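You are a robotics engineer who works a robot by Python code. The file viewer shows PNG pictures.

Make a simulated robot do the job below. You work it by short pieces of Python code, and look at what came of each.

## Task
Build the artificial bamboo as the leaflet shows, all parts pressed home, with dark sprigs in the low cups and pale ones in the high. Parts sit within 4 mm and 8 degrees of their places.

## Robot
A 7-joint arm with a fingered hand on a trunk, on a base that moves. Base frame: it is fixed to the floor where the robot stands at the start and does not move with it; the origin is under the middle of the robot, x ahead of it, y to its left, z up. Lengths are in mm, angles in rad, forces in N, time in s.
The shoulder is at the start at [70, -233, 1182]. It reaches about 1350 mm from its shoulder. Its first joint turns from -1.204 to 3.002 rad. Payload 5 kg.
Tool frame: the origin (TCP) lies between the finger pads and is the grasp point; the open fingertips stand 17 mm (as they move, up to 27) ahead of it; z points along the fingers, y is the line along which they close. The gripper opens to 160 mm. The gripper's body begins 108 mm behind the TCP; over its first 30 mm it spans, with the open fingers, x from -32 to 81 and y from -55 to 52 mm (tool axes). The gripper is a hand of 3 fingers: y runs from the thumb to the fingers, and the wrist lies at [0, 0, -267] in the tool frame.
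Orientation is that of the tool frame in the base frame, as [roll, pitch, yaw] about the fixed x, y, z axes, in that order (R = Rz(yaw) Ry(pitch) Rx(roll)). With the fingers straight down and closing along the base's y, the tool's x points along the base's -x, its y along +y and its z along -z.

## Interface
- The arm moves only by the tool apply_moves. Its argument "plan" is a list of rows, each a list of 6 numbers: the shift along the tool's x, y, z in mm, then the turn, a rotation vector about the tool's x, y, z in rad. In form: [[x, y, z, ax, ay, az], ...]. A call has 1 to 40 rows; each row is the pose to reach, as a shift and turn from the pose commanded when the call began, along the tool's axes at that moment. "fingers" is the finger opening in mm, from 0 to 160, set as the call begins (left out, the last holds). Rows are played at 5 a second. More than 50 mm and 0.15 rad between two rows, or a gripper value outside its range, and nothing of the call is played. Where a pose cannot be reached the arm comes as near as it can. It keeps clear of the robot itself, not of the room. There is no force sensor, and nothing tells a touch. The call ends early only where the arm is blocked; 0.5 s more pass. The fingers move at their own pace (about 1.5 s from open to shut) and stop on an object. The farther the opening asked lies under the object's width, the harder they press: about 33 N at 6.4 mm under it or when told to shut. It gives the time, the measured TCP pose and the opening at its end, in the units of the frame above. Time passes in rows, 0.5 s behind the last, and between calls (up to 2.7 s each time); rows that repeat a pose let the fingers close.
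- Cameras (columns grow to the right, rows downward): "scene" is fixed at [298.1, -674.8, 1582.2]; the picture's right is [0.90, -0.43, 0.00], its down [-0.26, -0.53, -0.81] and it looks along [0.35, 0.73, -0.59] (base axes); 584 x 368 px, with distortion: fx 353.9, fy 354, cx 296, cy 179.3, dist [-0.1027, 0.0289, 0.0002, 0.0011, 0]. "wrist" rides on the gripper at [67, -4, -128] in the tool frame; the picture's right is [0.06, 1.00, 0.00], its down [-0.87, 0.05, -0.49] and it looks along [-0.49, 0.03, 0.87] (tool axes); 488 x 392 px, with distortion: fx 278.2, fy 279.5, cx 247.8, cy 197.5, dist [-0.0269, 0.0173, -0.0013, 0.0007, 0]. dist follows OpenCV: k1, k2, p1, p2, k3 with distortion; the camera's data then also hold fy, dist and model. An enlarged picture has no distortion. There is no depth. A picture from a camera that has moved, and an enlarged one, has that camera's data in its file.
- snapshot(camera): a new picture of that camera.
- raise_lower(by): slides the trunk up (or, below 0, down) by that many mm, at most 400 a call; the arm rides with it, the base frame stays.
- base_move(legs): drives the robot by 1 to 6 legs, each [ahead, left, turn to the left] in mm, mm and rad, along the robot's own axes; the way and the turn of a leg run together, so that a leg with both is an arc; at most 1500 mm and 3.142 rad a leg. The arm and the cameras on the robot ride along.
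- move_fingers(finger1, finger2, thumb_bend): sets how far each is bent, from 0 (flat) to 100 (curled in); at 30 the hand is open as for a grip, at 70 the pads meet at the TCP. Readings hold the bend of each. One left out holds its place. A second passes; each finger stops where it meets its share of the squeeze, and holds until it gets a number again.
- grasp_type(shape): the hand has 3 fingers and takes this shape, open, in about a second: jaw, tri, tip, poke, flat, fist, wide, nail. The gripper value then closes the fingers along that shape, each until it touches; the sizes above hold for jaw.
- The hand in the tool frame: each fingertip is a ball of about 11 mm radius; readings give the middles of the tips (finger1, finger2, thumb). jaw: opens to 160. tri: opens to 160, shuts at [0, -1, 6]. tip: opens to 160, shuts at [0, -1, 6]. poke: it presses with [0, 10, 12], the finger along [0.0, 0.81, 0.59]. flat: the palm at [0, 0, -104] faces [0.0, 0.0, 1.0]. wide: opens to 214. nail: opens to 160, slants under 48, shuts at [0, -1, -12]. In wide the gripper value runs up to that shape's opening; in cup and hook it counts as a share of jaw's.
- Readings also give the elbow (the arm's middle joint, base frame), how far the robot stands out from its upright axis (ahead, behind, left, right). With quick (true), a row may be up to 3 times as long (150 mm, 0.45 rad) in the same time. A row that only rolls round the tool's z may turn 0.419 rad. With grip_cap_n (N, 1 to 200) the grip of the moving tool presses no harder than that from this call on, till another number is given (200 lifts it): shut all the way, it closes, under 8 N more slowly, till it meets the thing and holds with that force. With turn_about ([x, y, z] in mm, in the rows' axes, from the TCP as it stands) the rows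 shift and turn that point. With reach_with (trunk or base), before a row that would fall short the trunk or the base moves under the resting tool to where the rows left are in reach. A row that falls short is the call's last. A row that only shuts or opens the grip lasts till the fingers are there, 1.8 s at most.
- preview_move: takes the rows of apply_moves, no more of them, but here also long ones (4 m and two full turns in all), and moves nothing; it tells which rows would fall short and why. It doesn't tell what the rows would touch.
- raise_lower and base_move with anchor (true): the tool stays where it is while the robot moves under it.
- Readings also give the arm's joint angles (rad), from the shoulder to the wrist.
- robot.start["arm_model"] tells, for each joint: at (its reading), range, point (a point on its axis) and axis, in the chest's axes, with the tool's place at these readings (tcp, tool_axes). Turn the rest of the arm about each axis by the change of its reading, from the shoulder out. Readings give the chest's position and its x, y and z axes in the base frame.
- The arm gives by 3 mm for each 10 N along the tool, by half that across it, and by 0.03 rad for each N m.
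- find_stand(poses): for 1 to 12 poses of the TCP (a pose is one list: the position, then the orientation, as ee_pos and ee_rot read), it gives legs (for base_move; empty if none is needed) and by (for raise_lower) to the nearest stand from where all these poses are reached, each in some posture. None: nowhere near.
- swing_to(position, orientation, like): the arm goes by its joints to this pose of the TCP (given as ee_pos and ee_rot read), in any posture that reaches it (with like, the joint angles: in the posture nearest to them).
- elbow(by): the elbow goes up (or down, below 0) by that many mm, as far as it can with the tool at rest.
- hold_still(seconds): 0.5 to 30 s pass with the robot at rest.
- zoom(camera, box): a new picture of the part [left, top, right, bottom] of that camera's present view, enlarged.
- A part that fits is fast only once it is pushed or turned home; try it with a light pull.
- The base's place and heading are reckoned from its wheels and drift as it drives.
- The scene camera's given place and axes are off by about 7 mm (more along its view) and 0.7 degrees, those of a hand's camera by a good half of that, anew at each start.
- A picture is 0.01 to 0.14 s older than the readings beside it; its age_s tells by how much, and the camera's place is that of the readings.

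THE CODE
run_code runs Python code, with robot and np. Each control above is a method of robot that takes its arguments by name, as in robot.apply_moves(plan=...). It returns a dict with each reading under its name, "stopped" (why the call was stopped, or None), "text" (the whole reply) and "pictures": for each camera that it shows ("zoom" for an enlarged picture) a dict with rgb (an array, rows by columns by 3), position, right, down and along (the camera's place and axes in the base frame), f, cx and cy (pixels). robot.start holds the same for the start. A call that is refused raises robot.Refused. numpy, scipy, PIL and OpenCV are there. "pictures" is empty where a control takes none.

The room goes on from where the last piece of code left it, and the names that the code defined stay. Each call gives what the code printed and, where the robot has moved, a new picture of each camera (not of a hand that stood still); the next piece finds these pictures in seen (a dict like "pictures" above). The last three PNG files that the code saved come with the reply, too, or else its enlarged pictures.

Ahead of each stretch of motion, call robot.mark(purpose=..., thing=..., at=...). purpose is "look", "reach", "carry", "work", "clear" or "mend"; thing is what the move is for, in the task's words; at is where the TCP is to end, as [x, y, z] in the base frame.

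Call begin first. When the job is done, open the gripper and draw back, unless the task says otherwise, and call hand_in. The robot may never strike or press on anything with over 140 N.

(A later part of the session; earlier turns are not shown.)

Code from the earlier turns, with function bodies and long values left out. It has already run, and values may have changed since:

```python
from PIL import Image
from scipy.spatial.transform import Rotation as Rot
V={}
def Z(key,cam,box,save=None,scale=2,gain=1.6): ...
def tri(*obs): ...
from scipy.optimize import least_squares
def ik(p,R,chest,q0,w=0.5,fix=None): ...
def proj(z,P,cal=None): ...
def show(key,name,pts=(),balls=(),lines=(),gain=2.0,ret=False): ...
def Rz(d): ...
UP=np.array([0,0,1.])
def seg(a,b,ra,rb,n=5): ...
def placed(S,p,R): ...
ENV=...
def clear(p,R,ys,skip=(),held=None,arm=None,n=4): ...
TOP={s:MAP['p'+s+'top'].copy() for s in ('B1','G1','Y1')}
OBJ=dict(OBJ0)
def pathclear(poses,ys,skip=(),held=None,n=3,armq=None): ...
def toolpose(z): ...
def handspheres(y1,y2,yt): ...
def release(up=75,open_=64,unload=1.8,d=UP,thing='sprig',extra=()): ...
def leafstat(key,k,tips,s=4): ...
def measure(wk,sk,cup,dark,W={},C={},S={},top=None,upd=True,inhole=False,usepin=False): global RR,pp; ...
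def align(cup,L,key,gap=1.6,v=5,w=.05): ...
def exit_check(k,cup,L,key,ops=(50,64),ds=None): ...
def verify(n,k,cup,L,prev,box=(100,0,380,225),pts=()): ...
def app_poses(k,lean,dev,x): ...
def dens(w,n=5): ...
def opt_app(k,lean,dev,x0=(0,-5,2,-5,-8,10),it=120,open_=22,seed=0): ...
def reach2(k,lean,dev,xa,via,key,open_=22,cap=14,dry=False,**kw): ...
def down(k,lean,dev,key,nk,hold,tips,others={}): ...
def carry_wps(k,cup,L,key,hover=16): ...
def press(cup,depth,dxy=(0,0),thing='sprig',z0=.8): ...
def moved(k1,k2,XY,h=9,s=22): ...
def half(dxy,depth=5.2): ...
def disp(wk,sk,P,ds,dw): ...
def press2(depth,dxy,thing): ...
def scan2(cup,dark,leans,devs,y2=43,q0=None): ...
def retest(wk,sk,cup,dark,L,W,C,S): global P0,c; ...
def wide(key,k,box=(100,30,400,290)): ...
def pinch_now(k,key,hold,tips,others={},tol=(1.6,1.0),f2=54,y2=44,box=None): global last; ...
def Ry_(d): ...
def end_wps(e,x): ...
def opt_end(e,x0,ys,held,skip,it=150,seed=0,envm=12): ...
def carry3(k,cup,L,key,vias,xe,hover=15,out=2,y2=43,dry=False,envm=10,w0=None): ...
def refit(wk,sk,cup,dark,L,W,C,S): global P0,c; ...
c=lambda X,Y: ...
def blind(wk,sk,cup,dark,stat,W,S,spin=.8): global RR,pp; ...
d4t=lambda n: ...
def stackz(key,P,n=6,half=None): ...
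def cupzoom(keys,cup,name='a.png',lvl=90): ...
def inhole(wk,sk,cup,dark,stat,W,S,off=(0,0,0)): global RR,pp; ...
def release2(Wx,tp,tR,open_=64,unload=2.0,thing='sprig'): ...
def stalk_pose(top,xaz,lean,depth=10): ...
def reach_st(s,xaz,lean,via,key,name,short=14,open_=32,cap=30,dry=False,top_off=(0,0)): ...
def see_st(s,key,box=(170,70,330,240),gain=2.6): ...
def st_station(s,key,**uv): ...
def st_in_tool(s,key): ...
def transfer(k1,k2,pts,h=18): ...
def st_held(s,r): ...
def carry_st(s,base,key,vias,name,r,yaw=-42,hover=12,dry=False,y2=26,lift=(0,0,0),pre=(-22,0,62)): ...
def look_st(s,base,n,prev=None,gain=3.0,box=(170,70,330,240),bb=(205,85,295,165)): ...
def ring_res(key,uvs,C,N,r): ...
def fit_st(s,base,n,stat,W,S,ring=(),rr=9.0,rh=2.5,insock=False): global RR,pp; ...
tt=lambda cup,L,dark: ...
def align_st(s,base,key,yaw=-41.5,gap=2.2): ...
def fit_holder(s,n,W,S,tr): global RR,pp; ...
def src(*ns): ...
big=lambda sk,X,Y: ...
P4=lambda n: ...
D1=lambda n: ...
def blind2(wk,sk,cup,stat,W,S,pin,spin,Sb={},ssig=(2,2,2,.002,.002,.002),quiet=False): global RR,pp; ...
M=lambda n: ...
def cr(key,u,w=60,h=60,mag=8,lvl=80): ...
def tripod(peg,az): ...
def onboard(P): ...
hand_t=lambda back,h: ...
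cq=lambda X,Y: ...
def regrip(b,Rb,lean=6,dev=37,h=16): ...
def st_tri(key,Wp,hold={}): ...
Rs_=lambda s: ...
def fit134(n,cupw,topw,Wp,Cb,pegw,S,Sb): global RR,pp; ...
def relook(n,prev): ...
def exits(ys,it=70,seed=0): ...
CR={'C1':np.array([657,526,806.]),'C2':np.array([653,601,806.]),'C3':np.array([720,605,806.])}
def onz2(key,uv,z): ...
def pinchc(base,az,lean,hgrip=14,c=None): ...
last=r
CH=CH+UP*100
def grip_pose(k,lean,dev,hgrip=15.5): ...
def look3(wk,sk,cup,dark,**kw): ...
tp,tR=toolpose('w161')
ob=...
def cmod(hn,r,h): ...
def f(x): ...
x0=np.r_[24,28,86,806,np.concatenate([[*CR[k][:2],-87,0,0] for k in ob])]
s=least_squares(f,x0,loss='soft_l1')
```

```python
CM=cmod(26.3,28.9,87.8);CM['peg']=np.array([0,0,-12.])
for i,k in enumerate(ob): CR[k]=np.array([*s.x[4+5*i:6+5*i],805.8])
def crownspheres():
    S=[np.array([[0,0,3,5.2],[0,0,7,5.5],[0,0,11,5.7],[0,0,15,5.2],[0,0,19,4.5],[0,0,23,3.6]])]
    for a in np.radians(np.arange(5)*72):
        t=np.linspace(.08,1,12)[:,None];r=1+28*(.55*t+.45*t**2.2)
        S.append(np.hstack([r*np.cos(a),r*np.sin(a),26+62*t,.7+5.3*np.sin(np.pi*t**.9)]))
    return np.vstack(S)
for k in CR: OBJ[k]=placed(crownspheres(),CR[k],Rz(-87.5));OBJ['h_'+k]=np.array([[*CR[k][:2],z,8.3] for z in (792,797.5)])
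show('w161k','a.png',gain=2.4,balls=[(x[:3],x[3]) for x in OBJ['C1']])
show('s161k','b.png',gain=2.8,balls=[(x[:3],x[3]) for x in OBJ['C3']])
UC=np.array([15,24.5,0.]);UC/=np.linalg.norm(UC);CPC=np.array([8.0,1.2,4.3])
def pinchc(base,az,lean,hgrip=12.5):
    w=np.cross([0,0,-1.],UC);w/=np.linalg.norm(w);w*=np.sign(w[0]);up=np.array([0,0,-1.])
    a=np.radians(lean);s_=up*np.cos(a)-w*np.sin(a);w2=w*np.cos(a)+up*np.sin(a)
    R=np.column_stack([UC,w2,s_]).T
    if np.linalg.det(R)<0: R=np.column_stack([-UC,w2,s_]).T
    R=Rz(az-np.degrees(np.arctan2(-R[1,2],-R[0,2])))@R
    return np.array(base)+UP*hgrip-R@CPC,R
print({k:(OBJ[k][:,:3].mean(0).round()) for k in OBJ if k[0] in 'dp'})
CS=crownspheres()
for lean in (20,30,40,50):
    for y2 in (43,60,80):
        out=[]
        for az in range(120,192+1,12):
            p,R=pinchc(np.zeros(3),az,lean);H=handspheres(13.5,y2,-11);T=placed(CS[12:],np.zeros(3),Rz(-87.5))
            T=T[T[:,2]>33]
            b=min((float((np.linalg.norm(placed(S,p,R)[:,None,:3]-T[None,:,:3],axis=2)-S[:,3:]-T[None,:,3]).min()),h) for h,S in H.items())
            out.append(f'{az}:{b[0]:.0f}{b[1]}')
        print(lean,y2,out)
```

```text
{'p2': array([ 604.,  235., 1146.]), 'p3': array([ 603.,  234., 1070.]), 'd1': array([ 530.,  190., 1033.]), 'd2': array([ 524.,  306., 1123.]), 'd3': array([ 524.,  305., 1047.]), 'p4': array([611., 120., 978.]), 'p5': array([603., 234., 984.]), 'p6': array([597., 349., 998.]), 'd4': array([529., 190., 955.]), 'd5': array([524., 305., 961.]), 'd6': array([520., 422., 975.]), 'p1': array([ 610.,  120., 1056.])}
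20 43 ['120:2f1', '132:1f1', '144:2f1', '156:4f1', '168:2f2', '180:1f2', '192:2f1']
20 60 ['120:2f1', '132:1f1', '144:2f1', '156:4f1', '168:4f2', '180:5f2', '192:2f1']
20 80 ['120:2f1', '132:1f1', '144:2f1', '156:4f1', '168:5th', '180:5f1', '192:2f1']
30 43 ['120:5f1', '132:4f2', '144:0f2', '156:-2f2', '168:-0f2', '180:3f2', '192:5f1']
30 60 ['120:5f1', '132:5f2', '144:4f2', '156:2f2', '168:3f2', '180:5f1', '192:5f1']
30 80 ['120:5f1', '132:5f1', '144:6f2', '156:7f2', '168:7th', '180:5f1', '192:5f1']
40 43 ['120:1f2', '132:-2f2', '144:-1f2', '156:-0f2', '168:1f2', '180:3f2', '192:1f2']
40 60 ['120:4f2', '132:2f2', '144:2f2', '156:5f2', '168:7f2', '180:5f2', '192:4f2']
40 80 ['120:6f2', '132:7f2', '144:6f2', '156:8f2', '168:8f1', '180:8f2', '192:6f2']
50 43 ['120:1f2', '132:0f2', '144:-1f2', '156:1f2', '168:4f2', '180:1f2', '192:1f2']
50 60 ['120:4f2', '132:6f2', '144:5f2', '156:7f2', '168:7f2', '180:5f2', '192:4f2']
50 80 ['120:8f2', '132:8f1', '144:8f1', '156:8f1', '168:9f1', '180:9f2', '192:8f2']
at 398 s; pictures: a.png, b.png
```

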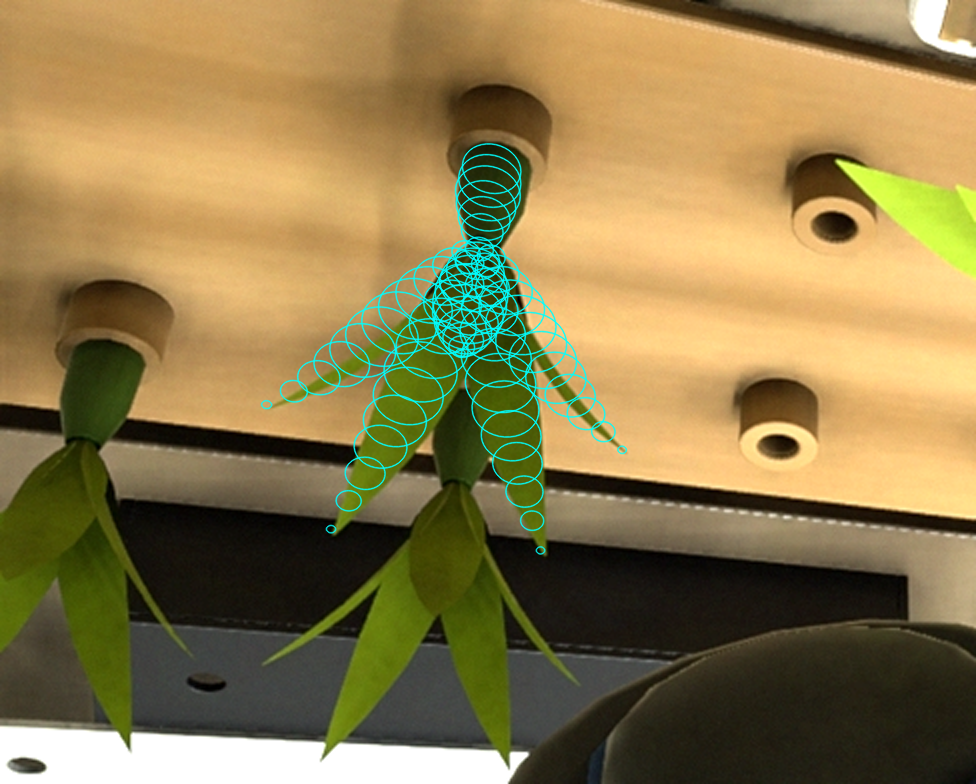

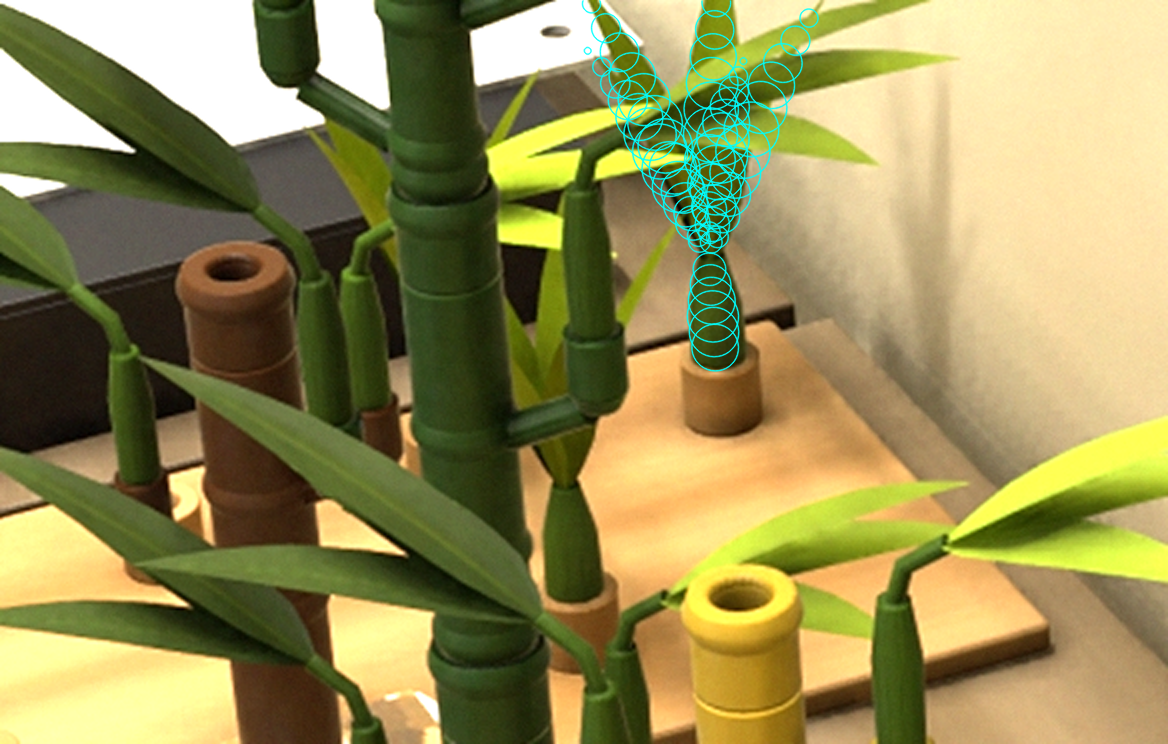

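```python
def crownspheres():
    S=[np.array([[0,0,3,5.2],[0,0,7,5.5],[0,0,11,5.7],[0,0,15,5.2],[0,0,19,4.5],[0,0,23,3.6]])]
    for a in np.radians(np.arange(5)*72):
        t=np.linspace(.08,1,12)[:,None];r=1+28*(.5*t+.5*t**2.2);w=5.0*np.sin(np.pi*t**.9)
        for sg in (-1,0,1): S.append(np.hstack([r*np.cos(a)-sg*w*np.sin(a),r*np.sin(a)+sg*w*np.cos(a),26+62*t,np.full_like(t,1.5)]))
    return np.vstack(S)
CS=crownspheres()
for k in CR: OBJ[k]=placed(CS,CR[k],Rz(-87.5))
QC=np.array([2.5,0.1,-2,2,-1.3,.1,2.5])
def cl2(p,R,ys,skip=(),arm=None,ign=(),n=2,held=None):
    return [x for x in clear(p,R,ys,skip,held,arm,n=40) if not(x[2] in ign and x[1] in('th','f1','held'))][:n]
for lean in (25,35):
  for nm,B,skip in [('C2',CR['C2'],['C2']),('C1',CR['C1'],['C1','C2']),('C3',CR['C3'],['C1','C2','C3'])]+[(k,TOP[k],[]) for k in ('B1','G3','Y2')]:
    print(lean,nm)
    for az in (135,150,165,180,195,210,225):
        p,R=pinchc(B,az,lean);q,e,pts=ik(p,R,CH,QC,w=1)
        print('    ',az,q.round(2)[[1,4,6]],round(e,1),cl2(p,R,(13.5,58,-11),skip,pts,ign=(nm,'h_'+nm,'table'),n=3))
```

```text
'f2', 'C3'), (13.9, 'f1', 'next table')]
     195 [-0.19 -0.96  2.1 ] 0.0 [(1.5, 'f2', 'next table'), (1.8, 'th', 'C1'), (14.7, 'f1', 'next table')]
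     210 [-0.14 -0.84  1.85] 0.0 [(-17.0, 'th', 'C1'), (-4.8, 'f2', 'next table'), (17.6, 'f1', 'next table')]
     225 [-0.09 -0.72  1.59] 0.0 [(-17.2, 'th', 'C1'), (-7.5, 'f2', 'next table'), (4.4, 'arm', 'd2')]
25 C1
     135 [-0.31 -1.4   2.89] 0.0 [(12.5, 'f1', 'C3'), (19.2, 'f2', 'C3'), (35.8, 'f2', 'wall')]
     150 [-0.25 -1.29  2.73] 0.0 [(9.9, 'f2', 'C3'), (12.0, 'f1', 'C3'), (38.0, 'f2', 'wall')]
     165 [-0.19 -1.19  2.55] 0.0 [(8.4, 'f2', 'C3'), (17.1, 'f1', 'C3'), (27.4, 'th', 'planter')]
     180 [-0.13 -1.07  2.33] 0.0 [(5.4, 'f2', 'C3'), (12.6, 'th', 'planter'), (22.1, 'arm', 'd2')]
     195 [-0.06 -0.96  2.08] 0.0 [(7.0, 'arm', 'd2'), (7.6, 'f2', 'C3'), (11.6, 'th', 'planter')]
     210 [-0.01 -0.84  1.82] 0.0 [(-8.6, 'arm', 'd2'), (18.5, 'f2', 'C3'), (25.5, 'th', 'planter')]
     225 [ 0.04 -0.73  1.54] 0.0 [(-11.2, 'arm', 'd2'), (26.9, 'f2', 'h_C2'), (32.8, 'f2', 'C3')]
25 C3
     135 [-0.4  -1.47  2.7 ] 22.5 [(-30.2, 'f2', 'wall'), (-2.3, 'f1', 'wall'), (9.1, 'arm', 'd2')]
     150 [-0.4  -1.41  2.5 ] 0.0 [(-28.0, 'f2', 'wall'), (8.5, 'f1', 'wall'), (15.4, 'arm', 'd2')]
     165 [-0.35 -1.18  2.4 ] 0.0 [(-21.5, 'f2', 'wall'), (16.0, 'f1', 'next table'), (21.0, 'f1', 'wall')]
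     180 [-0.28 -1.05  2.21] 0.0 [(-11.2, 'f2', 'wall'), (10.8, 'f2', 'next table'), (14.6, 'f1', 'next table')]
     195 [-0.22 -0.93  2.  ] 0.0 [(0.7, 'f2', 'wall'), (2.1, 'f2', 'next table'), (15.3, 'f1', 'next table')]
     210 [-0.16 -0.8   1.76] 0.0 [(-4.1, 'f2', 'next table'), (13.6, 'f2', 'wall'), (14.1, 'arm', 'd2')]
     225 [-0.12 -0.68  1.51] 0.0 [(-7.1, 'f2', 'next table'), (12.4, 'arm', 'd2'), (23.3, 'f1', 'next table')]
25 B1
     135 [-0.02 -1.45  2.96] 0.0 [(11.5, 'f2', 'p6'), (15.7, 'f1', 'p6'), (17.1, 'th', 'p6')]
     150 [ 0.04 -1.36  2.79] 0.0 [(13.5, 'th', 'd3'), (13.8, 'th', 'p6'), (18.8, 'f1', 'p6')]
     165 [ 0.1  -1.27  2.59] 0.0 [(0.6, 'th', 'd3'), (6.9, 'palm', 'd2'), (10.3, 'th', 'p6')]
     180 [ 0.17 -1.18  2.36] 0.0 [(-10.1, 'th', 'd3'), (-8.1, 'palm', 'd2'), (6.6, 'th', 'p6')]
     195 [ 0.24 -1.08  2.11] 0.0 [(-20.9, 'th', 'd3'), (-20.3, 'palm', 'd2'), (3.2, 'th', 'p6')]
     210 [ 0.31 -0.99  1.85] 0.0 [(-27.8, 'palm', 'd2'), (-18.2, 'th', 'd3'), (0.5, 'th', 'p6')]
     225 [ 0.36 -0.9   1.57] 0.0 [(-31.9, 'palm', 'd2'), (-1.0, 'th', 'd3'), (-0.6, 'th', 'p6')]
25 G3
     135 [ 0.14 -1.47  2.68] 0.0 [(10.6, 'f2', 'p2'), (15.0, 'f1', 'p2'), (17.4, 'th', 'p2')]
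     150 [ 0.23 -1.46  2.5 ] 0.0 [(14.2, 'th', 'p2'), (18.1, 'f1', 'p2'), (24.0, 'f2', 'p2')]
     165 [ 0.3  -1.37  2.31] 0.0 [(10.6, 'th', 'p2'), (20.8, 'f1', 'p2'), (24.4, 'f1', 'd2')]
     180 [ 0.38 -1.27  2.1 ] 0.0 [(7.0, 'th', 'p2'), (21.6, 'f1', 'd2'), (23.1, 'f1', 'p2')]
     195 [ 0.44 -1.18  1.86] 0.0 [(3.5, 'th', 'p2'), (18.7, 'f1', 'd2'), (24.9, 'f1', 'p2')]
     210 [ 0.5  -1.09  1.62] 0.0 [(0.7, 'th', 'p2'), (16.6, 'f1', 'd2'), (26.1, 'f1', 'p2')]
     225 [ 0.54 -1.01  1.36] 0.0 [(-0.7, 'th', 'p2'), (15.1, 'f1', 'd2'), (26.8, 'f1', 'p2')]
25 Y2
     135 [ 0.35 -1.45  2.74] 0.0 [(10.5, 'f2', 'p1'), (11.5, 'f1', 'p2'), (12.9, 'f1', 'p3')]
     150 [ 0.42 -1.38  2.54] 0.0 [(11.5, 'f2', 'p2'), (14.0, 'f1', 'p3'), (14.1, 'th', 'p1')]
     165 [ 0.5  -1.3   2.31] 0.0 [(7.5, 'f2', 'p3'), (9.6, 'f2', 'p2'), (10.6, 'th', 'p1')]
     180 [ 0.58 -1.22  2.06] 0.0 [(-6.6, 'f2', 'p3'), (6.9, 'th', 'p1'), (8.7, 'f2', 'p2')]
     195 [ 0.65 -1.14  1.79] 0.0 [(-7.8, 'f2', 'p3'), (3.4, 'th', 'p1'), (11.5, 'f2', 'p2')]
     210 [ 0.71 -1.07  1.51] 0.0 [(-1.1, 'f2', 'p3'), (0.7, 'th', 'p1'), (16.3, 'f1', 'd1')]
     225 [ 0.74 -1.    1.23] 0.0 [(-0.6, 'th', 'p1'), (10.0, 'f2', 'p3'), (14.9, 'f1', 'd1')]
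35 C2
     135 [-0.4  -1.47  2.91] 40.2 [(-13.1, 'f2', 'C3'), (17.0, 'f1', 'C3'), (20.0, 'f1', 'next table')]
     150 [-0.4  -1.47  2.73] 9.1 [(-5.0, 'f2', 'C3'), (15.5, 'f1', 'next table'), (29.3, 'f1', 'C3')]
     165 [-0.38 -1.23  2.63] 0.0 [(6.7, 'f2', 'C3'), (13.3, 'f1', 'next table'), (23.6, 'f2', 'next table')]
     180 [-0.29 -1.1   2.44] 0.0 [(13.2, 'f1', 'next table'), (14.2, 'f2', 'next table'), (19.3, 'f2', 'C3')]
     195 [-0.2  -0.95  2.2 ] 0.0 [(6.5, 'f2', 'next table'), (10.5, 'th', 'C1'), (15.4, 'f1', 'next table')]
     210 [-0.11 -0.79  1.91] 0.0 [(-7.6, 'th', 'C1'), (0.8, 'f2', 'next table'), (4.7, 'arm', 'd2')]
     225 [-0.03 -0.63  1.62] 0.0 [(-22.6, 'arm', 'd2'), (-20.7, 'th', 'C1'), (-2.1, 'f2', 'next table')]
35 C1
     135 [-0.4  -1.47  2.93] 1.1 [(10.2, 'f1', 'C3'), (15.4, 'f2', 'C3'), (40.9, 'f2', 'wall')]
     150 [-0.33 -1.34  2.81] 0.0 [(12.8, 'f2', 'C3'), (14.6, 'f1', 'C3'), (44.4, 'f2', 'wall')]
     165 [-0.25 -1.22  2.65] 0.0 [(10.9, 'f2', 'C3'), (25.0, 'f1', 'C3'), (28.5, 'th', 'planter')]
     180 [-0.16 -1.09  2.44] 0.0 [(9.5, 'f2', 'C3'), (10.3, 'th', 'planter'), (30.6, 'palm', 'd6')]
     195 [-0.07 -0.94  2.17] 0.0 [(3.1, 'th', 'planter'), (4.7, 'arm', 'd2'), (8.6, 'palm', 'd6')]
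     210 [ 0.02 -0.78  1.87] 0.0 [(-27.1, 'arm', 'd2'), (2.4, 'palm', 'd6'), (8.0, 'arm', 'd6')]
     225 [ 0.1  -0.63  1.55] 0.0 [(-41.1, 'arm', 'd2'), (11.7, 'palm', 'd6'), (12.7, 'palm', 'B1')]
35 C3
     135 [-0.4  -1.47  2.78] 45.4 [(-25.1, 'f2', 'wall'), (5.0, 'f1', 'wall'), (19.0, 'arm', 'd2')]
     150 [-0.4  -1.47  2.58] 11.8 [(-21.6, 'f2', 'wall'), (12.8, 'arm', 'd2'), (16.2, 'f1', 'next table')]
     165 [-0.39 -1.2   2.5 ] 0.0 [(-14.3, 'f2', 'wall'), (13.9, 'f1', 'next table'), (24.3, 'f2', 'next table')]
     180 [-0.29 -1.05  2.32] 0.0 [(-5.6, 'f2', 'wall'), (13.9, 'f1', 'next table'), (14.8, 'f2', 'next table')]
     195 [-0.2  -0.89  2.09] 0.0 [(4.7, 'f2', 'wall'), (7.2, 'f2', 'next table'), (16.1, 'f1', 'next table')]
     210 [-0.12 -0.73  1.82] 0.0 [(-2.8, 'arm', 'd2'), (1.5, 'f2', 'next table'), (17.2, 'f2', 'wall')]
     225 [-0.05 -0.58  1.54] 0.0 [(-11.9, 'arm', 'd2'), (-1.4, 'f2', 'next table'), (26.6, 'f1', 'next table')]
35 B1
     135 [-0.12 -1.47  3.  ] 1.0 [(15.6, 'f1', 'p6'), (16.5, 'f2', 'p6'), (17.1, 'th', 'p6')]
     150 [-0.04 -1.4   2.87] 0.0 [(13.9, 'th', 'p6'), (18.7, 'f1', 'p6'), (23.9, 'th', 'd3')]
     165 [ 0.05 -1.29  2.69] 0.0 [(10.3, 'th', 'p6'), (12.4, 'th', 'd3'), (16.9, 'th', 'd5')]
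     180 [ 0.15 -1.19  2.47] 0.0 [(-3.7, 'th', 'd3'), (6.6, 'th', 'p6'), (8.1, 'palm', 'd3')]
     195 [ 0.25 -1.07  2.21] 0.0 [(-17.7, 'th', 'd3'), (-6.2, 'palm', 'd3'), (-0.1, 'palm', 'd2')]
     210 [ 0.35 -0.95  1.91] 0.0 [(-23.8, 'th', 'd3'), (-15.1, 'palm', 'd2'), (-7.9, 'palm', 'd3')]
     225 [ 0.44 -0.83  1.6 ] 0.0 [(-31.4, 'palm', 'd2'), (-12.9, 'th', 'd3'), (-3.6, 'th', 'G3')]
35 G3
     135 [ 0.06 -1.47  2.74] 0.0 [(15.0, 'f1', 'p2'), (15.7, 'f2', 'p2'), (17.4, 'th', 'p2')]
     150 [ 0.19 -1.47  2.59] 0.0 [(14.2, 'th', 'p2'), (18.0, 'f1', 'p2'), (27.3, 'f1', 'd2')]
     165 [ 0.29 -1.36  2.41] 0.0 [(10.7, 'th', 'p2'), (20.8, 'f1', 'p2'), (24.6, 'f1', 'd2')]
     180 [ 0.39 -1.25  2.2 ] 0.0 [(7.0, 'th', 'p2'), (21.8, 'f1', 'd2'), (23.1, 'f1', 'p2')]
     195 [ 0.49 -1.14  1.95] 0.0 [(3.5, 'th', 'p2'), (18.9, 'f1', 'd2'), (24.9, 'f1', 'p2')]
     210 [ 0.58 -1.03  1.69] 0.0 [(0.7, 'th', 'p2'), (16.5, 'f1', 'd2'), (26.1, 'f1', 'p2')]
     225 [ 0.64 -0.92  1.42] 0.0 [(-0.7, 'th', 'p2'), (15.1, 'f1', 'd2'), (26.8, 'f1', 'p2')]
35 Y2
     135 [ 0.27 -1.47  2.83] 0.0 [(11.9, 'f2', 'p2'), (12.4, 'f1', 'p3'), (14.4, 'f1', 'p2')]
     150 [ 0.37 -1.39  2.65] 0.0 [(10.3, 'f2', 'p2'), (14.1, 'th', 'p1'), (15.4, 'f1', 'p3')]
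     165 [ 0.47 -1.3   2.42] 0.0 [(7.5, 'f2', 'p3'), (9.3, 'f2', 'p2'), (10.6, 'th', 'p1')]
     180 [ 0.59 -1.21  2.15] 0.0 [(-2.2, 'f2', 'p3'), (6.9, 'th', 'p1'), (12.5, 'f2', 'p2')]
     195 [ 0.7  -1.11  1.86] 0.0 [(-1.7, 'f2', 'p3'), (3.4, 'th', 'p1'), (18.7, 'f1', 'd1')]
     210 [ 0.8  -1.01  1.55] 0.0 [(0.7, 'th', 'p1'), (3.8, 'f2', 'p3'), (16.2, 'f1', 'd1')]
     225 [ 0.86 -0.92  1.26] 0.0 [(-0.6, 'th', 'p1'), (13.7, 'f2', 'p3'), (14.9, 'f1', 'd1')]
at 398 s; pictures: none, as the robot has not moved
```

```python
import inspect
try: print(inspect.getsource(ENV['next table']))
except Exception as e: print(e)
print([ (y,z,round(float(ENV['next table'](np.array([[680.,y,z]]))[0]),1)) for y in (640,660,680,700) for z in (800,830,860,900)])
for lean in (25,30,35,42):
    for y2 in (20,28,36,44):
        out=[]
        for az in range(150,198+1,8):
            p,R=pinchc(np.zeros(3),az,lean);H=handspheres(13.5,y2,-11);T=placed(CS[6:],np.zeros(3),Rz(-87.5))
            b=[(float((np.linalg.norm(placed(H[h],p,R)[:,None,:3]-T[None,:,:3],axis=2)-H[h][:,3:]-T[None,:,3]).min())) for h in ('f2','f1','th')]
            out.append(f'{az}:{b[0]:.0f}/{b[1]:.0f}/{b[2]:.0f}')
        print(lean,y2,out)
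Z('s162n','scene',[180,105,280,185]);show('s162n','a.png',gain=2.2)
Z('w162n','wrist',[0,80,200,240]);show('w162n','b.png',gain=2.2)
```

```text
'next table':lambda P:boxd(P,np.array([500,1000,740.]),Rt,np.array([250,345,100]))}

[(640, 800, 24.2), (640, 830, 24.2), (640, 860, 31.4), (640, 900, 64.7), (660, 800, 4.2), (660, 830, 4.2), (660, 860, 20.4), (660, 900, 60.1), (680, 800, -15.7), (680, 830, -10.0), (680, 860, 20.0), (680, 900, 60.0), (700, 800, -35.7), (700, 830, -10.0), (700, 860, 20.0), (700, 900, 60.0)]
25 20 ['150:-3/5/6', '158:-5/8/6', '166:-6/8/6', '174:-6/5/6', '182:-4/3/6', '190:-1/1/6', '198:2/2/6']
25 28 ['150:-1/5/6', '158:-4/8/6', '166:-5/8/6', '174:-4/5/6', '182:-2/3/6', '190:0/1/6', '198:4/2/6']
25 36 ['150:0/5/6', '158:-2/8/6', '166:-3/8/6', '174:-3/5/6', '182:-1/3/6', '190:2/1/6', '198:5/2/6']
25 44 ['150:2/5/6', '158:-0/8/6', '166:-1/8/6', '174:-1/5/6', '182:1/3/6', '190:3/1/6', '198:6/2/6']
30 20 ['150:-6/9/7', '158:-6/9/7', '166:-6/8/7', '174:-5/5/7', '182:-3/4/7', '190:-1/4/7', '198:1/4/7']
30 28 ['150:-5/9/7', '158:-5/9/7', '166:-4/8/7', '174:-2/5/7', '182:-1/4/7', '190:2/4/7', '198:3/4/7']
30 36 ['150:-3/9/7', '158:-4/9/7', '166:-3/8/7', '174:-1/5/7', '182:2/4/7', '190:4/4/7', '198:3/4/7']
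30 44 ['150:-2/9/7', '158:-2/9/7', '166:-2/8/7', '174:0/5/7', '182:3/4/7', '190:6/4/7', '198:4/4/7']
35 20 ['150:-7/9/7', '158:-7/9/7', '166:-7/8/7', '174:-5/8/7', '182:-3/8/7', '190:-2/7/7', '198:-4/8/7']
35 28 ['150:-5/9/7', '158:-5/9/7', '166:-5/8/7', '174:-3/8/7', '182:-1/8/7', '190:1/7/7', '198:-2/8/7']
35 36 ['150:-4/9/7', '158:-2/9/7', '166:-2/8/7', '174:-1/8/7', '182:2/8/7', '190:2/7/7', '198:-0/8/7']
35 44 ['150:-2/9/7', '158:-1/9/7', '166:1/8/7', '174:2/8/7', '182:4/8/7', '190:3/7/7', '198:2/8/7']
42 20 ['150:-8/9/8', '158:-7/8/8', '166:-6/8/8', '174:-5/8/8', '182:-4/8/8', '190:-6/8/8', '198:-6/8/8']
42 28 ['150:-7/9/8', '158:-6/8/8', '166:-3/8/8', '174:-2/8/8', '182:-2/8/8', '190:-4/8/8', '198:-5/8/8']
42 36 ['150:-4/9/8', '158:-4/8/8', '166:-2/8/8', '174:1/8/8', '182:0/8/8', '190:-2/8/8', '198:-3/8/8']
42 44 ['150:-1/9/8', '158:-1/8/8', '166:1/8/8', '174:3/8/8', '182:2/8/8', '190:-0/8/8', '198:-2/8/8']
at 398 s; pictures: a.png, b.png
```

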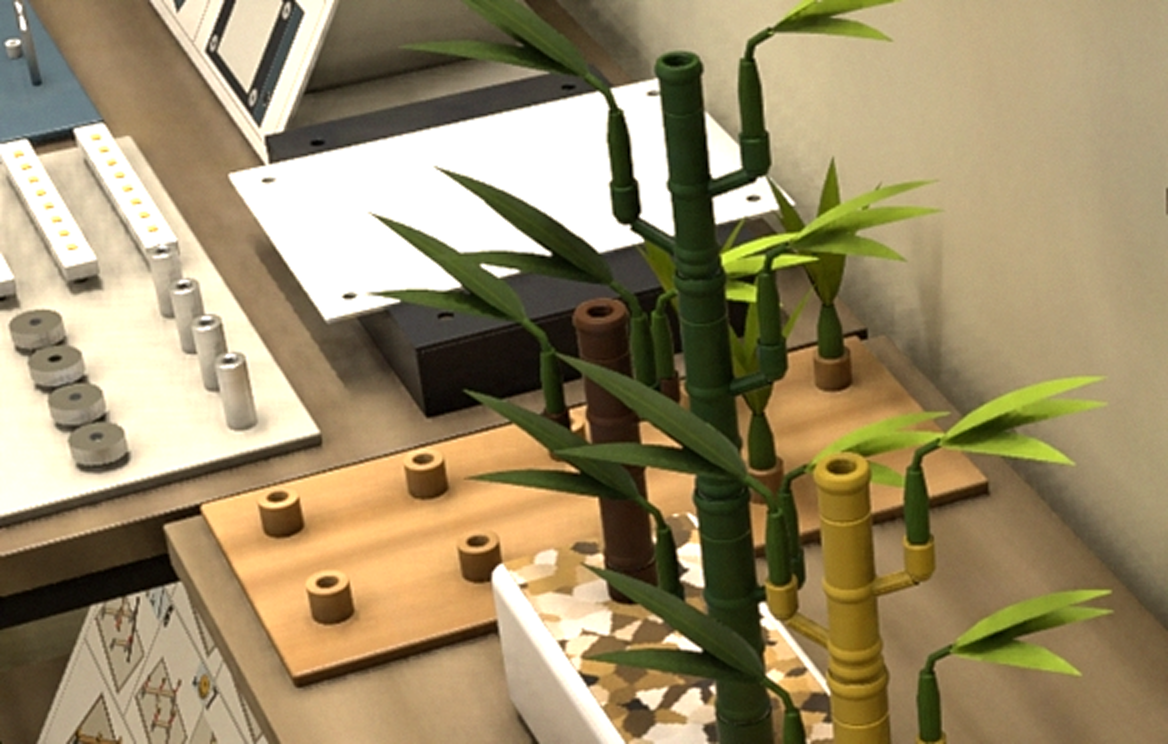

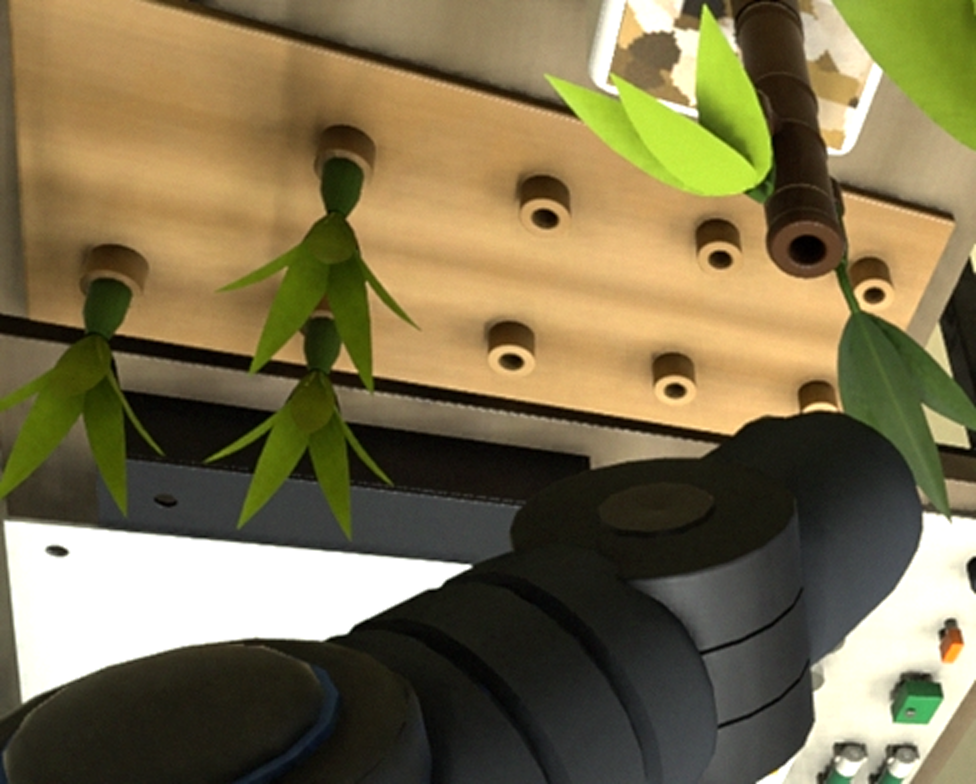

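```python
TL=placed(CS[6:],np.zeros(3),Rz(-87.5))
def own(az,lean,y2):
    p,R=pinchc(np.zeros(3),az,lean);H=handspheres(13.5,y2,-11)
    return min((round(float((np.linalg.norm(placed(H[h],p,R)[:,None,:3]-TL[None,:,:3],axis=2)-H[h][:,3:]-TL[None,:,3]).min())),h) for h in ('f2','f1','th','palm'))
for lean in (5,12,18):
    for y2 in (28,43,58):
        print(lean,y2,[f'{az}:{own(az,lean,y2)[0]}{own(az,lean,y2)[1]}' for az in range(140,220,8)])
# hand model check on a picture
tp,tR=toolpose('w161');H=handspheres(9.7,42,-10)
zz_='s161'
show('s161','a.png',gain=3,balls=[(x[:3],x[3]) for h in ('f2','f1','th') for x in placed(H[h],tp,tR)])
tp,tR=toolpose('w154')
show('s154','b.png',gain=3,balls=[(x[:3],x[3]) for h in ('f2','f1','th') for x in placed(H[h],tp,tR)])
tp,tR=toolpose('w147');H=handspheres(16,27,-9.5)
show('s147','c.png',gain=3,balls=[(x[:3],x[3]) for h in ('f2','f1','th') for x in placed(H[h],tp,tR)])
```

```text
5 28 ['140:3f1', '148:1f1', '156:0f1', '164:0f1', '172:1f1', '180:3f1', '188:5f2', '196:4f2', '204:4f2', '212:3f1']
5 43 ['140:3f1', '148:1f1', '156:0f1', '164:0f1', '172:1f1', '180:3f1', '188:5th', '196:5th', '204:5th', '212:3f1']
5 58 ['140:3f1', '148:1f1', '156:0f1', '164:0f1', '172:1f1', '180:3f1', '188:5th', '196:5th', '204:5th', '212:3f1']
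12 28 ['140:-1f1', '148:-1f1', '156:0f1', '164:2f1', '172:3f2', '180:1f2', '188:1f2', '196:1f2', '204:1f1', '212:-1f1']
12 43 ['140:-1f1', '148:-1f1', '156:0f1', '164:2f1', '172:5f1', '180:3f2', '188:2f2', '196:3f1', '204:1f1', '212:-1f1']
12 58 ['140:-1f1', '148:-1f1', '156:0f1', '164:2f1', '172:5f1', '180:5f2', '188:4f2', '196:3f1', '204:1f1', '212:-1f1']
18 28 ['140:0f1', '148:1f1', '156:2f1', '164:0f2', '172:-2f2', '180:-3f2', '188:-2f2', '196:0f1', '204:-1f1', '212:0f1']
18 43 ['140:0f1', '148:1f1', '156:2f1', '164:3f2', '172:2f2', '180:1f2', '188:2f2', '196:0f1', '204:-1f1', '212:0f1']
18 58 ['140:0f1', '148:1f1', '156:2f1', '164:4f2', '172:3f2', '180:3f2', '188:3f1', '196:0f1', '204:-1f1', '212:0f1']
at 398 s; pictures: a.png, b.png, c.png
```

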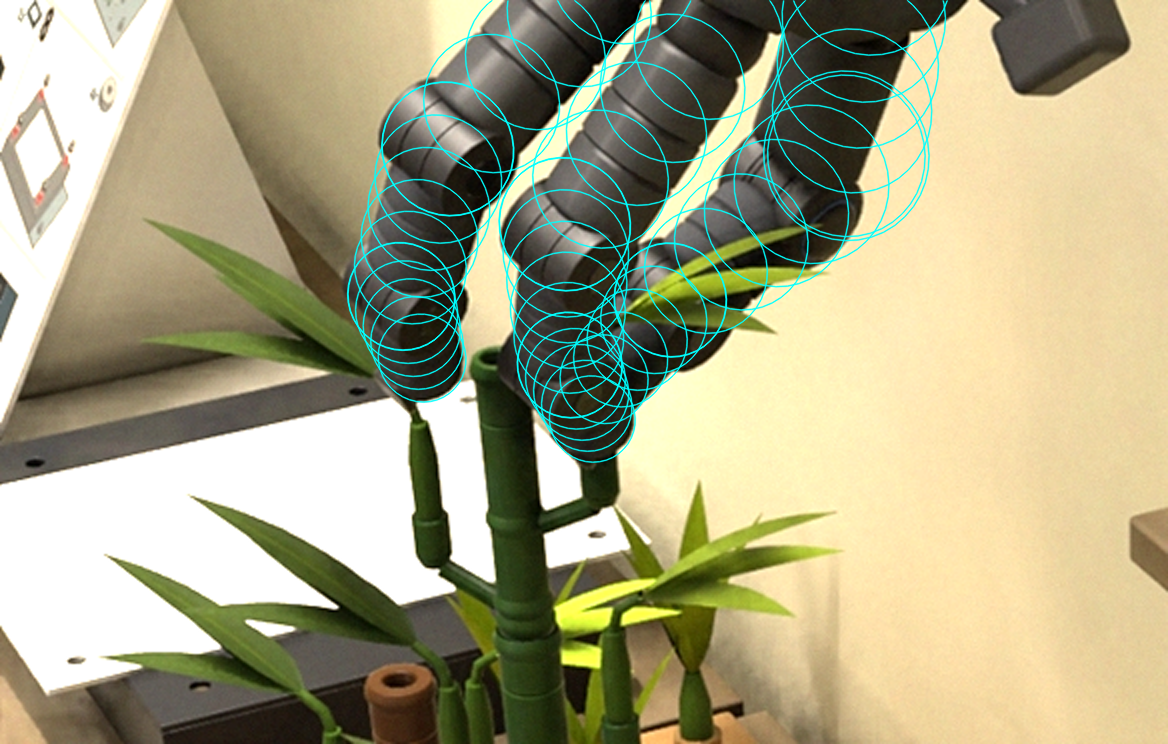

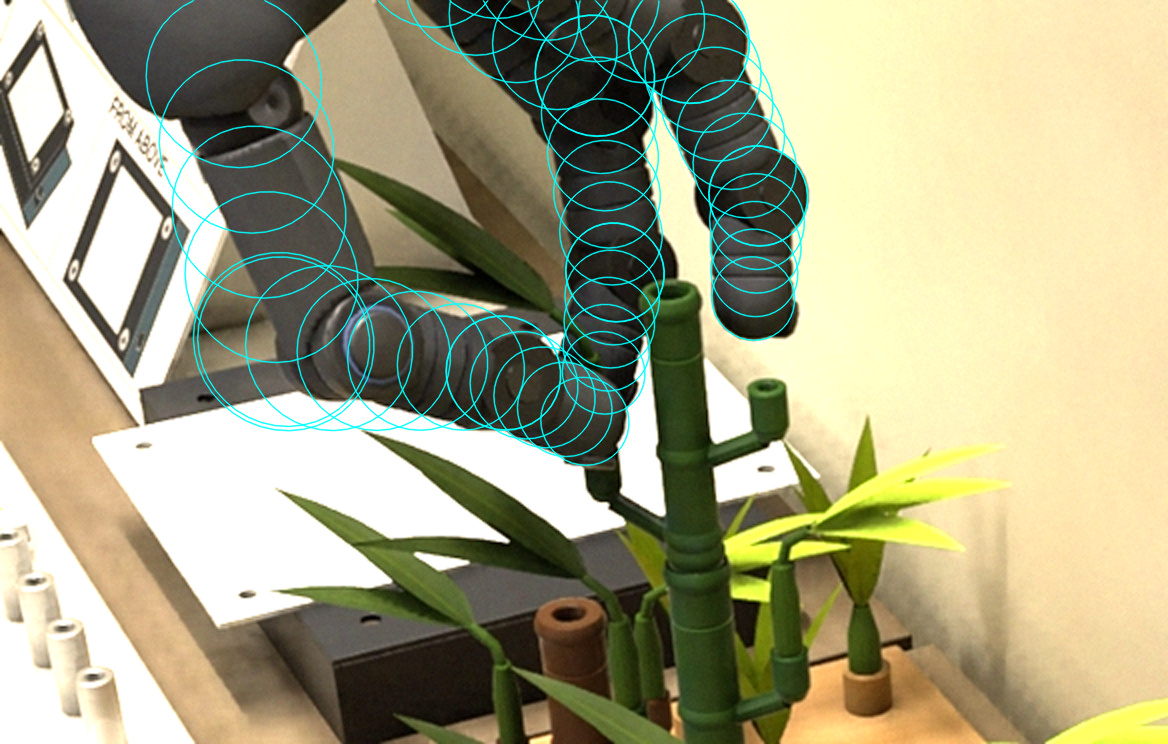

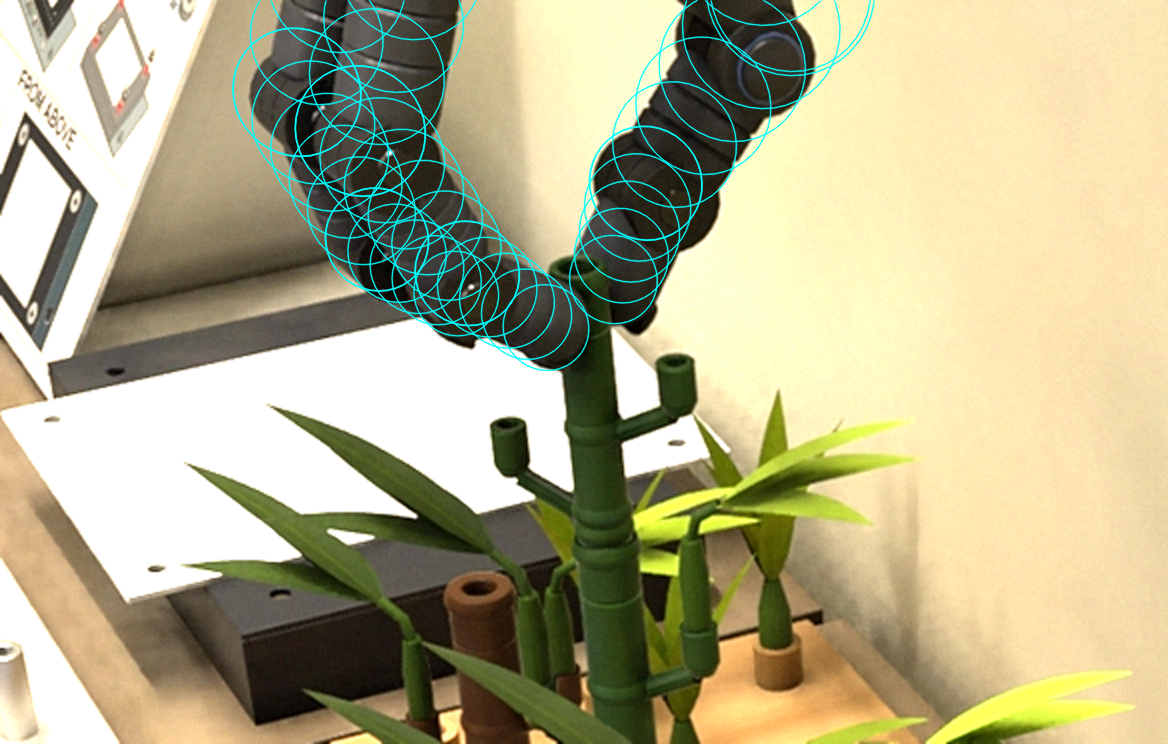

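```python
_hs=handspheres if '_hs' not in globals() else _hs
def handspheres(y1,y2,yt):
    H=_hs(y1,y2,yt)
    t=(0,yt,4.5);d=(0,yt-11,-18);m=(0,-49+.5*yt,-47)
    H['th']=np.vstack([seg(t,d,11,14),seg(d,m,14,17,6),seg(m,(0,-35,-115),16,17)])
    return H
tp,tR=toolpose('w155');H=handspheres(42,42.5,-43)
im1=show('s155','a.png',gain=3,balls=[(x[:3],x[3]) for h in ('th',) for x in placed(H[h],tp,tR)],ret=True)
tp,tR=toolpose('w154');H=handspheres(9.7,42,-10)
im2=show('s154','a.png',gain=3,balls=[(x[:3],x[3]) for h in ('th',) for x in placed(H[h],tp,tR)],ret=True)
Image.fromarray(np.hstack([im1[:500,50:650],im2[:500,100:700]])).save('a.png')
def near(P,r=260): return {o:T for o,T in OBJ.items() if np.linalg.norm(T[:,:3]-P,axis=1).min()<r}
def fastclear(poses,ys,O,env=('wall','next table','planter','shelf','leaflet'),held=None):
    H=handspheres(*ys)
    if held is not None: H['held']=held
    best=(1e9,)
    for h,S in H.items():
        A=np.vstack([placed(S,p,R) for p,R in poses])
        for e in env: best=min(best,(round(float((ENV[e](A[:,:3])-A[:,3]).min()),1),h,e))
        for o,T in O.items():
            from scipy.spatial.distance import cdist
            best=min(best,(round(float((cdist(A[:,:3],T[:,:3])-A[:,3:]-T[None,:,3]).min()),1),h,o))
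    return best
def dirv(a,e): a,e=np.radians([a,e]);return np.array([np.cos(a)*np.cos(e),np.sin(a)*np.cos(e),np.sin(e)])
def best_dir(p,R,op,O,L=90):
    y=11+op/2;res=[]
    for a in range(120,241,15):
        for e in (0,15,30,45,60,75):
            res.append((fastclear([(p+dirv(a,e)*s_,R) for s_ in range(0,L+1,10)],(y,y,-y-1),O),a,e))
    res.sort(key=lambda r:-r[0][0]);return res[:2]
for nm,skip,azs in (('C2',[],(172,180,188)),('C1',['C2'],(164,172,180)),('C3',['C1','C2'],(184,192,200))):
    O={o:T for o,T in near(CR[nm]).items() if o not in skip}
    for az in azs:
        for op in (50,66,90):
            p,R=pinchc(CR[nm],az,35);print(nm,az,op,best_dir(p,R,op,O))
```

```text
C2 172 50 [((-1.2, 'f2', 'C2'), 120, 45), ((-1.2, 'f2', 'C2'), 120, 60)]
C2 172 66 [((-0.8, 'f1', 'next table'), 120, 60), ((-0.8, 'f1', 'next table'), 120, 75)]
C2 172 90 [((-4.6, 'f1', 'next table'), 120, 60), ((-4.6, 'f1', 'next table'), 120, 75)]
C2 180 50 [((0.7, 'f1', 'next table'), 135, 45), ((0.7, 'f1', 'next table'), 135, 60)]
C2 180 66 [((-2.5, 'f1', 'next table'), 120, 60), ((-2.5, 'f1', 'next table'), 120, 75)]
C2 180 90 [((-6.4, 'f1', 'next table'), 120, 60), ((-6.4, 'f1', 'next table'), 120, 75)]
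C2 188 50 [((-0.2, 'f1', 'next table'), 135, 45), ((-0.2, 'f1', 'next table'), 150, 45)]
C2 188 66 [((-3.4, 'f1', 'next table'), 120, 75), ((-3.4, 'f1', 'next table'), 135, 45)]
C2 188 90 [((-8.6, 'f1', 'next table'), 120, 45), ((-8.6, 'f1', 'next table'), 120, 60)]
C1 164 50 [((-1.9, 'f2', 'C1'), 120, 0), ((-1.9, 'f2', 'C1'), 120, 15)]
C1 164 66 [((0.7, 'f2', 'C1'), 120, 15), ((0.7, 'f2', 'C1'), 120, 30)]
C1 164 90 [((2.4, 'f2', 'C1'), 120, 60), ((2.4, 'f2', 'C1'), 135, 0)]
C1 172 50 [((-1.2, 'f2', 'C1'), 120, 0), ((-1.2, 'f2', 'C1'), 120, 15)]
C1 172 66 [((1.6, 'f2', 'C1'), 120, 15), ((1.6, 'f2', 'C1'), 120, 30)]
C1 172 90 [((5.0, 'f2', 'C1'), 135, 15), ((5.0, 'f2', 'C1'), 135, 75)]
C1 180 50 [((1.0, 'f2', 'C1'), 120, 15), ((1.0, 'f2', 'C1'), 120, 30)]
C1 180 66 [((3.5, 'f2', 'C1'), 120, 15), ((3.5, 'f2', 'C1'), 120, 30)]
C1 180 90 [((3.1, 'th', 'planter'), 120, 15), ((3.1, 'th', 'planter'), 120, 30)]
C3 184 50 [((0.9, 'f1', 'next table'), 135, 45), ((0.9, 'f1', 'next table'), 135, 60)]
C3 184 66 [((-2.5, 'f1', 'next table'), 120, 75), ((-2.5, 'f1', 'next table'), 135, 45)]
C3 184 90 [((-6.8, 'f1', 'next table'), 120, 60), ((-6.8, 'f1', 'next table'), 120, 75)]
C3 192 50 [((0.4, 'f1', 'next table'), 135, 45), ((0.4, 'f1', 'next table'), 150, 45)]
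C3 192 66 [((-3.0, 'f1', 'next table'), 120, 75), ((-3.0, 'f1', 'next table'), 135, 45)]
C3 192 90 [((-8.5, 'f1', 'next table'), 120, 60), ((-8.5, 'f1', 'next table'), 120, 75)]
C3 200 50 [((-0.9, 'f2', 'C3'), 135, 45), ((-0.9, 'f2', 'C3'), 150, 45)]
C3 200 66 [((-2.9, 'f1', 'next table'), 135, 75), ((-2.9, 'f1', 'next table'), 150, 45)]
C3 200 90 [((-9.0, 'f1', 'next table'), 120, 45), ((-9.0, 'f1', 'next table'), 120, 60)]
at 398 s; pictures: a.png
```

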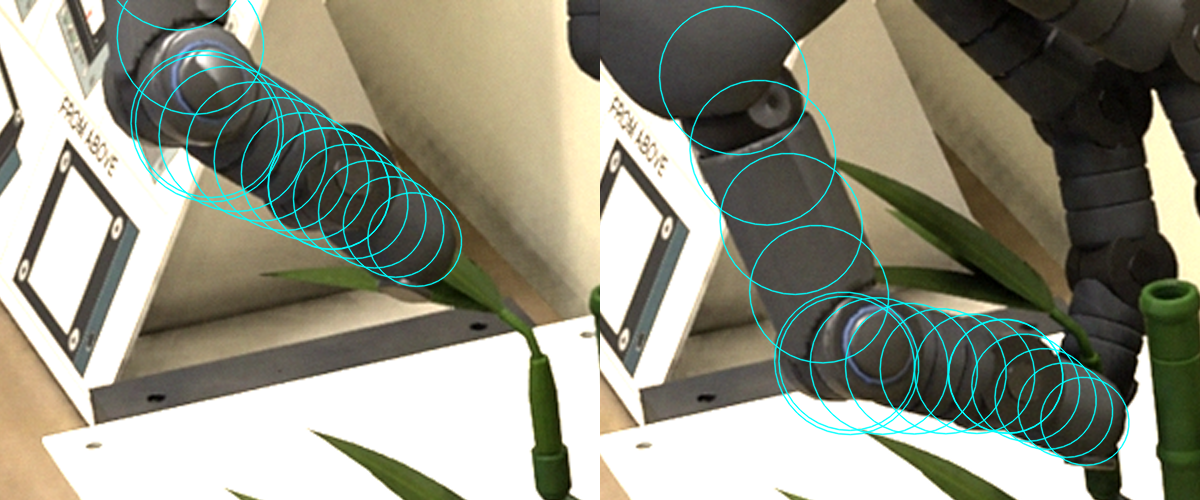

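```python
b0=tri(('s162n',(427,415)),('w158k',(912,597)));b1=tri(('s162n',(416,347)),('w158k',(913,690)));print(b0,b1)
print('far end top',onz2('w158k',(151,629),b1[0][2]),'bottom',onz2('w158k',(146,513),b0[0][2]))
print('table edge',[onz2('s162n',u,b0[0][2]) for u in ((0,553),(200,502),(862,330))])
print('plate corner',[onz2('s162n',(330,321),z) for z in (820,830,840)],[onz2('w161k',(100,732),z) for z in (820,830,840)],[onz2('s162n',(790,207),z) for z in (820,830,840)])
print('wall foot',[onz2('s162n',u,785) for u in ((1000,400),(1168,555))])
Z('s162w','scene',[250,130,290,170]);show('s162w','a.png',gain=3.2)
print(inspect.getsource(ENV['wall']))
show('s162n','b.png',gain=2.2,lines=[np.array([[803-.056*y,y,785] for y in (300,800)])])
```

```text
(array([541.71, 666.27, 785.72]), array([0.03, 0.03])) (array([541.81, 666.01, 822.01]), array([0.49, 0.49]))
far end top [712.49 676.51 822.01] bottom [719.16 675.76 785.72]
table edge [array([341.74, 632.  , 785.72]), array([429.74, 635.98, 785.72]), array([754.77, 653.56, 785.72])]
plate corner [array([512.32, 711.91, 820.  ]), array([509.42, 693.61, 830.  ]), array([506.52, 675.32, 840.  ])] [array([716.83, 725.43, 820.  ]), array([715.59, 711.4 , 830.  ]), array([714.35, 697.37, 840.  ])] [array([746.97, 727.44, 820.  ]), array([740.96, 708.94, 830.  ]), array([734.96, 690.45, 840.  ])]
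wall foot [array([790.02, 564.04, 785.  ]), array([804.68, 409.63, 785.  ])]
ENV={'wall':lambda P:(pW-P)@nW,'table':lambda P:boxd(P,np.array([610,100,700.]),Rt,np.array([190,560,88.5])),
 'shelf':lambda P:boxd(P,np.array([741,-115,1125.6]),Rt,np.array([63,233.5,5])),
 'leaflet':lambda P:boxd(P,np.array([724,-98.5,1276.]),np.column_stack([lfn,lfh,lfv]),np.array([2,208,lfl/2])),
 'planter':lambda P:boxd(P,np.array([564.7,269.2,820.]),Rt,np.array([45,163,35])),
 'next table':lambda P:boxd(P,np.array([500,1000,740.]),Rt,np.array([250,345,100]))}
at 398 s; pictures: a.png, b.png
```

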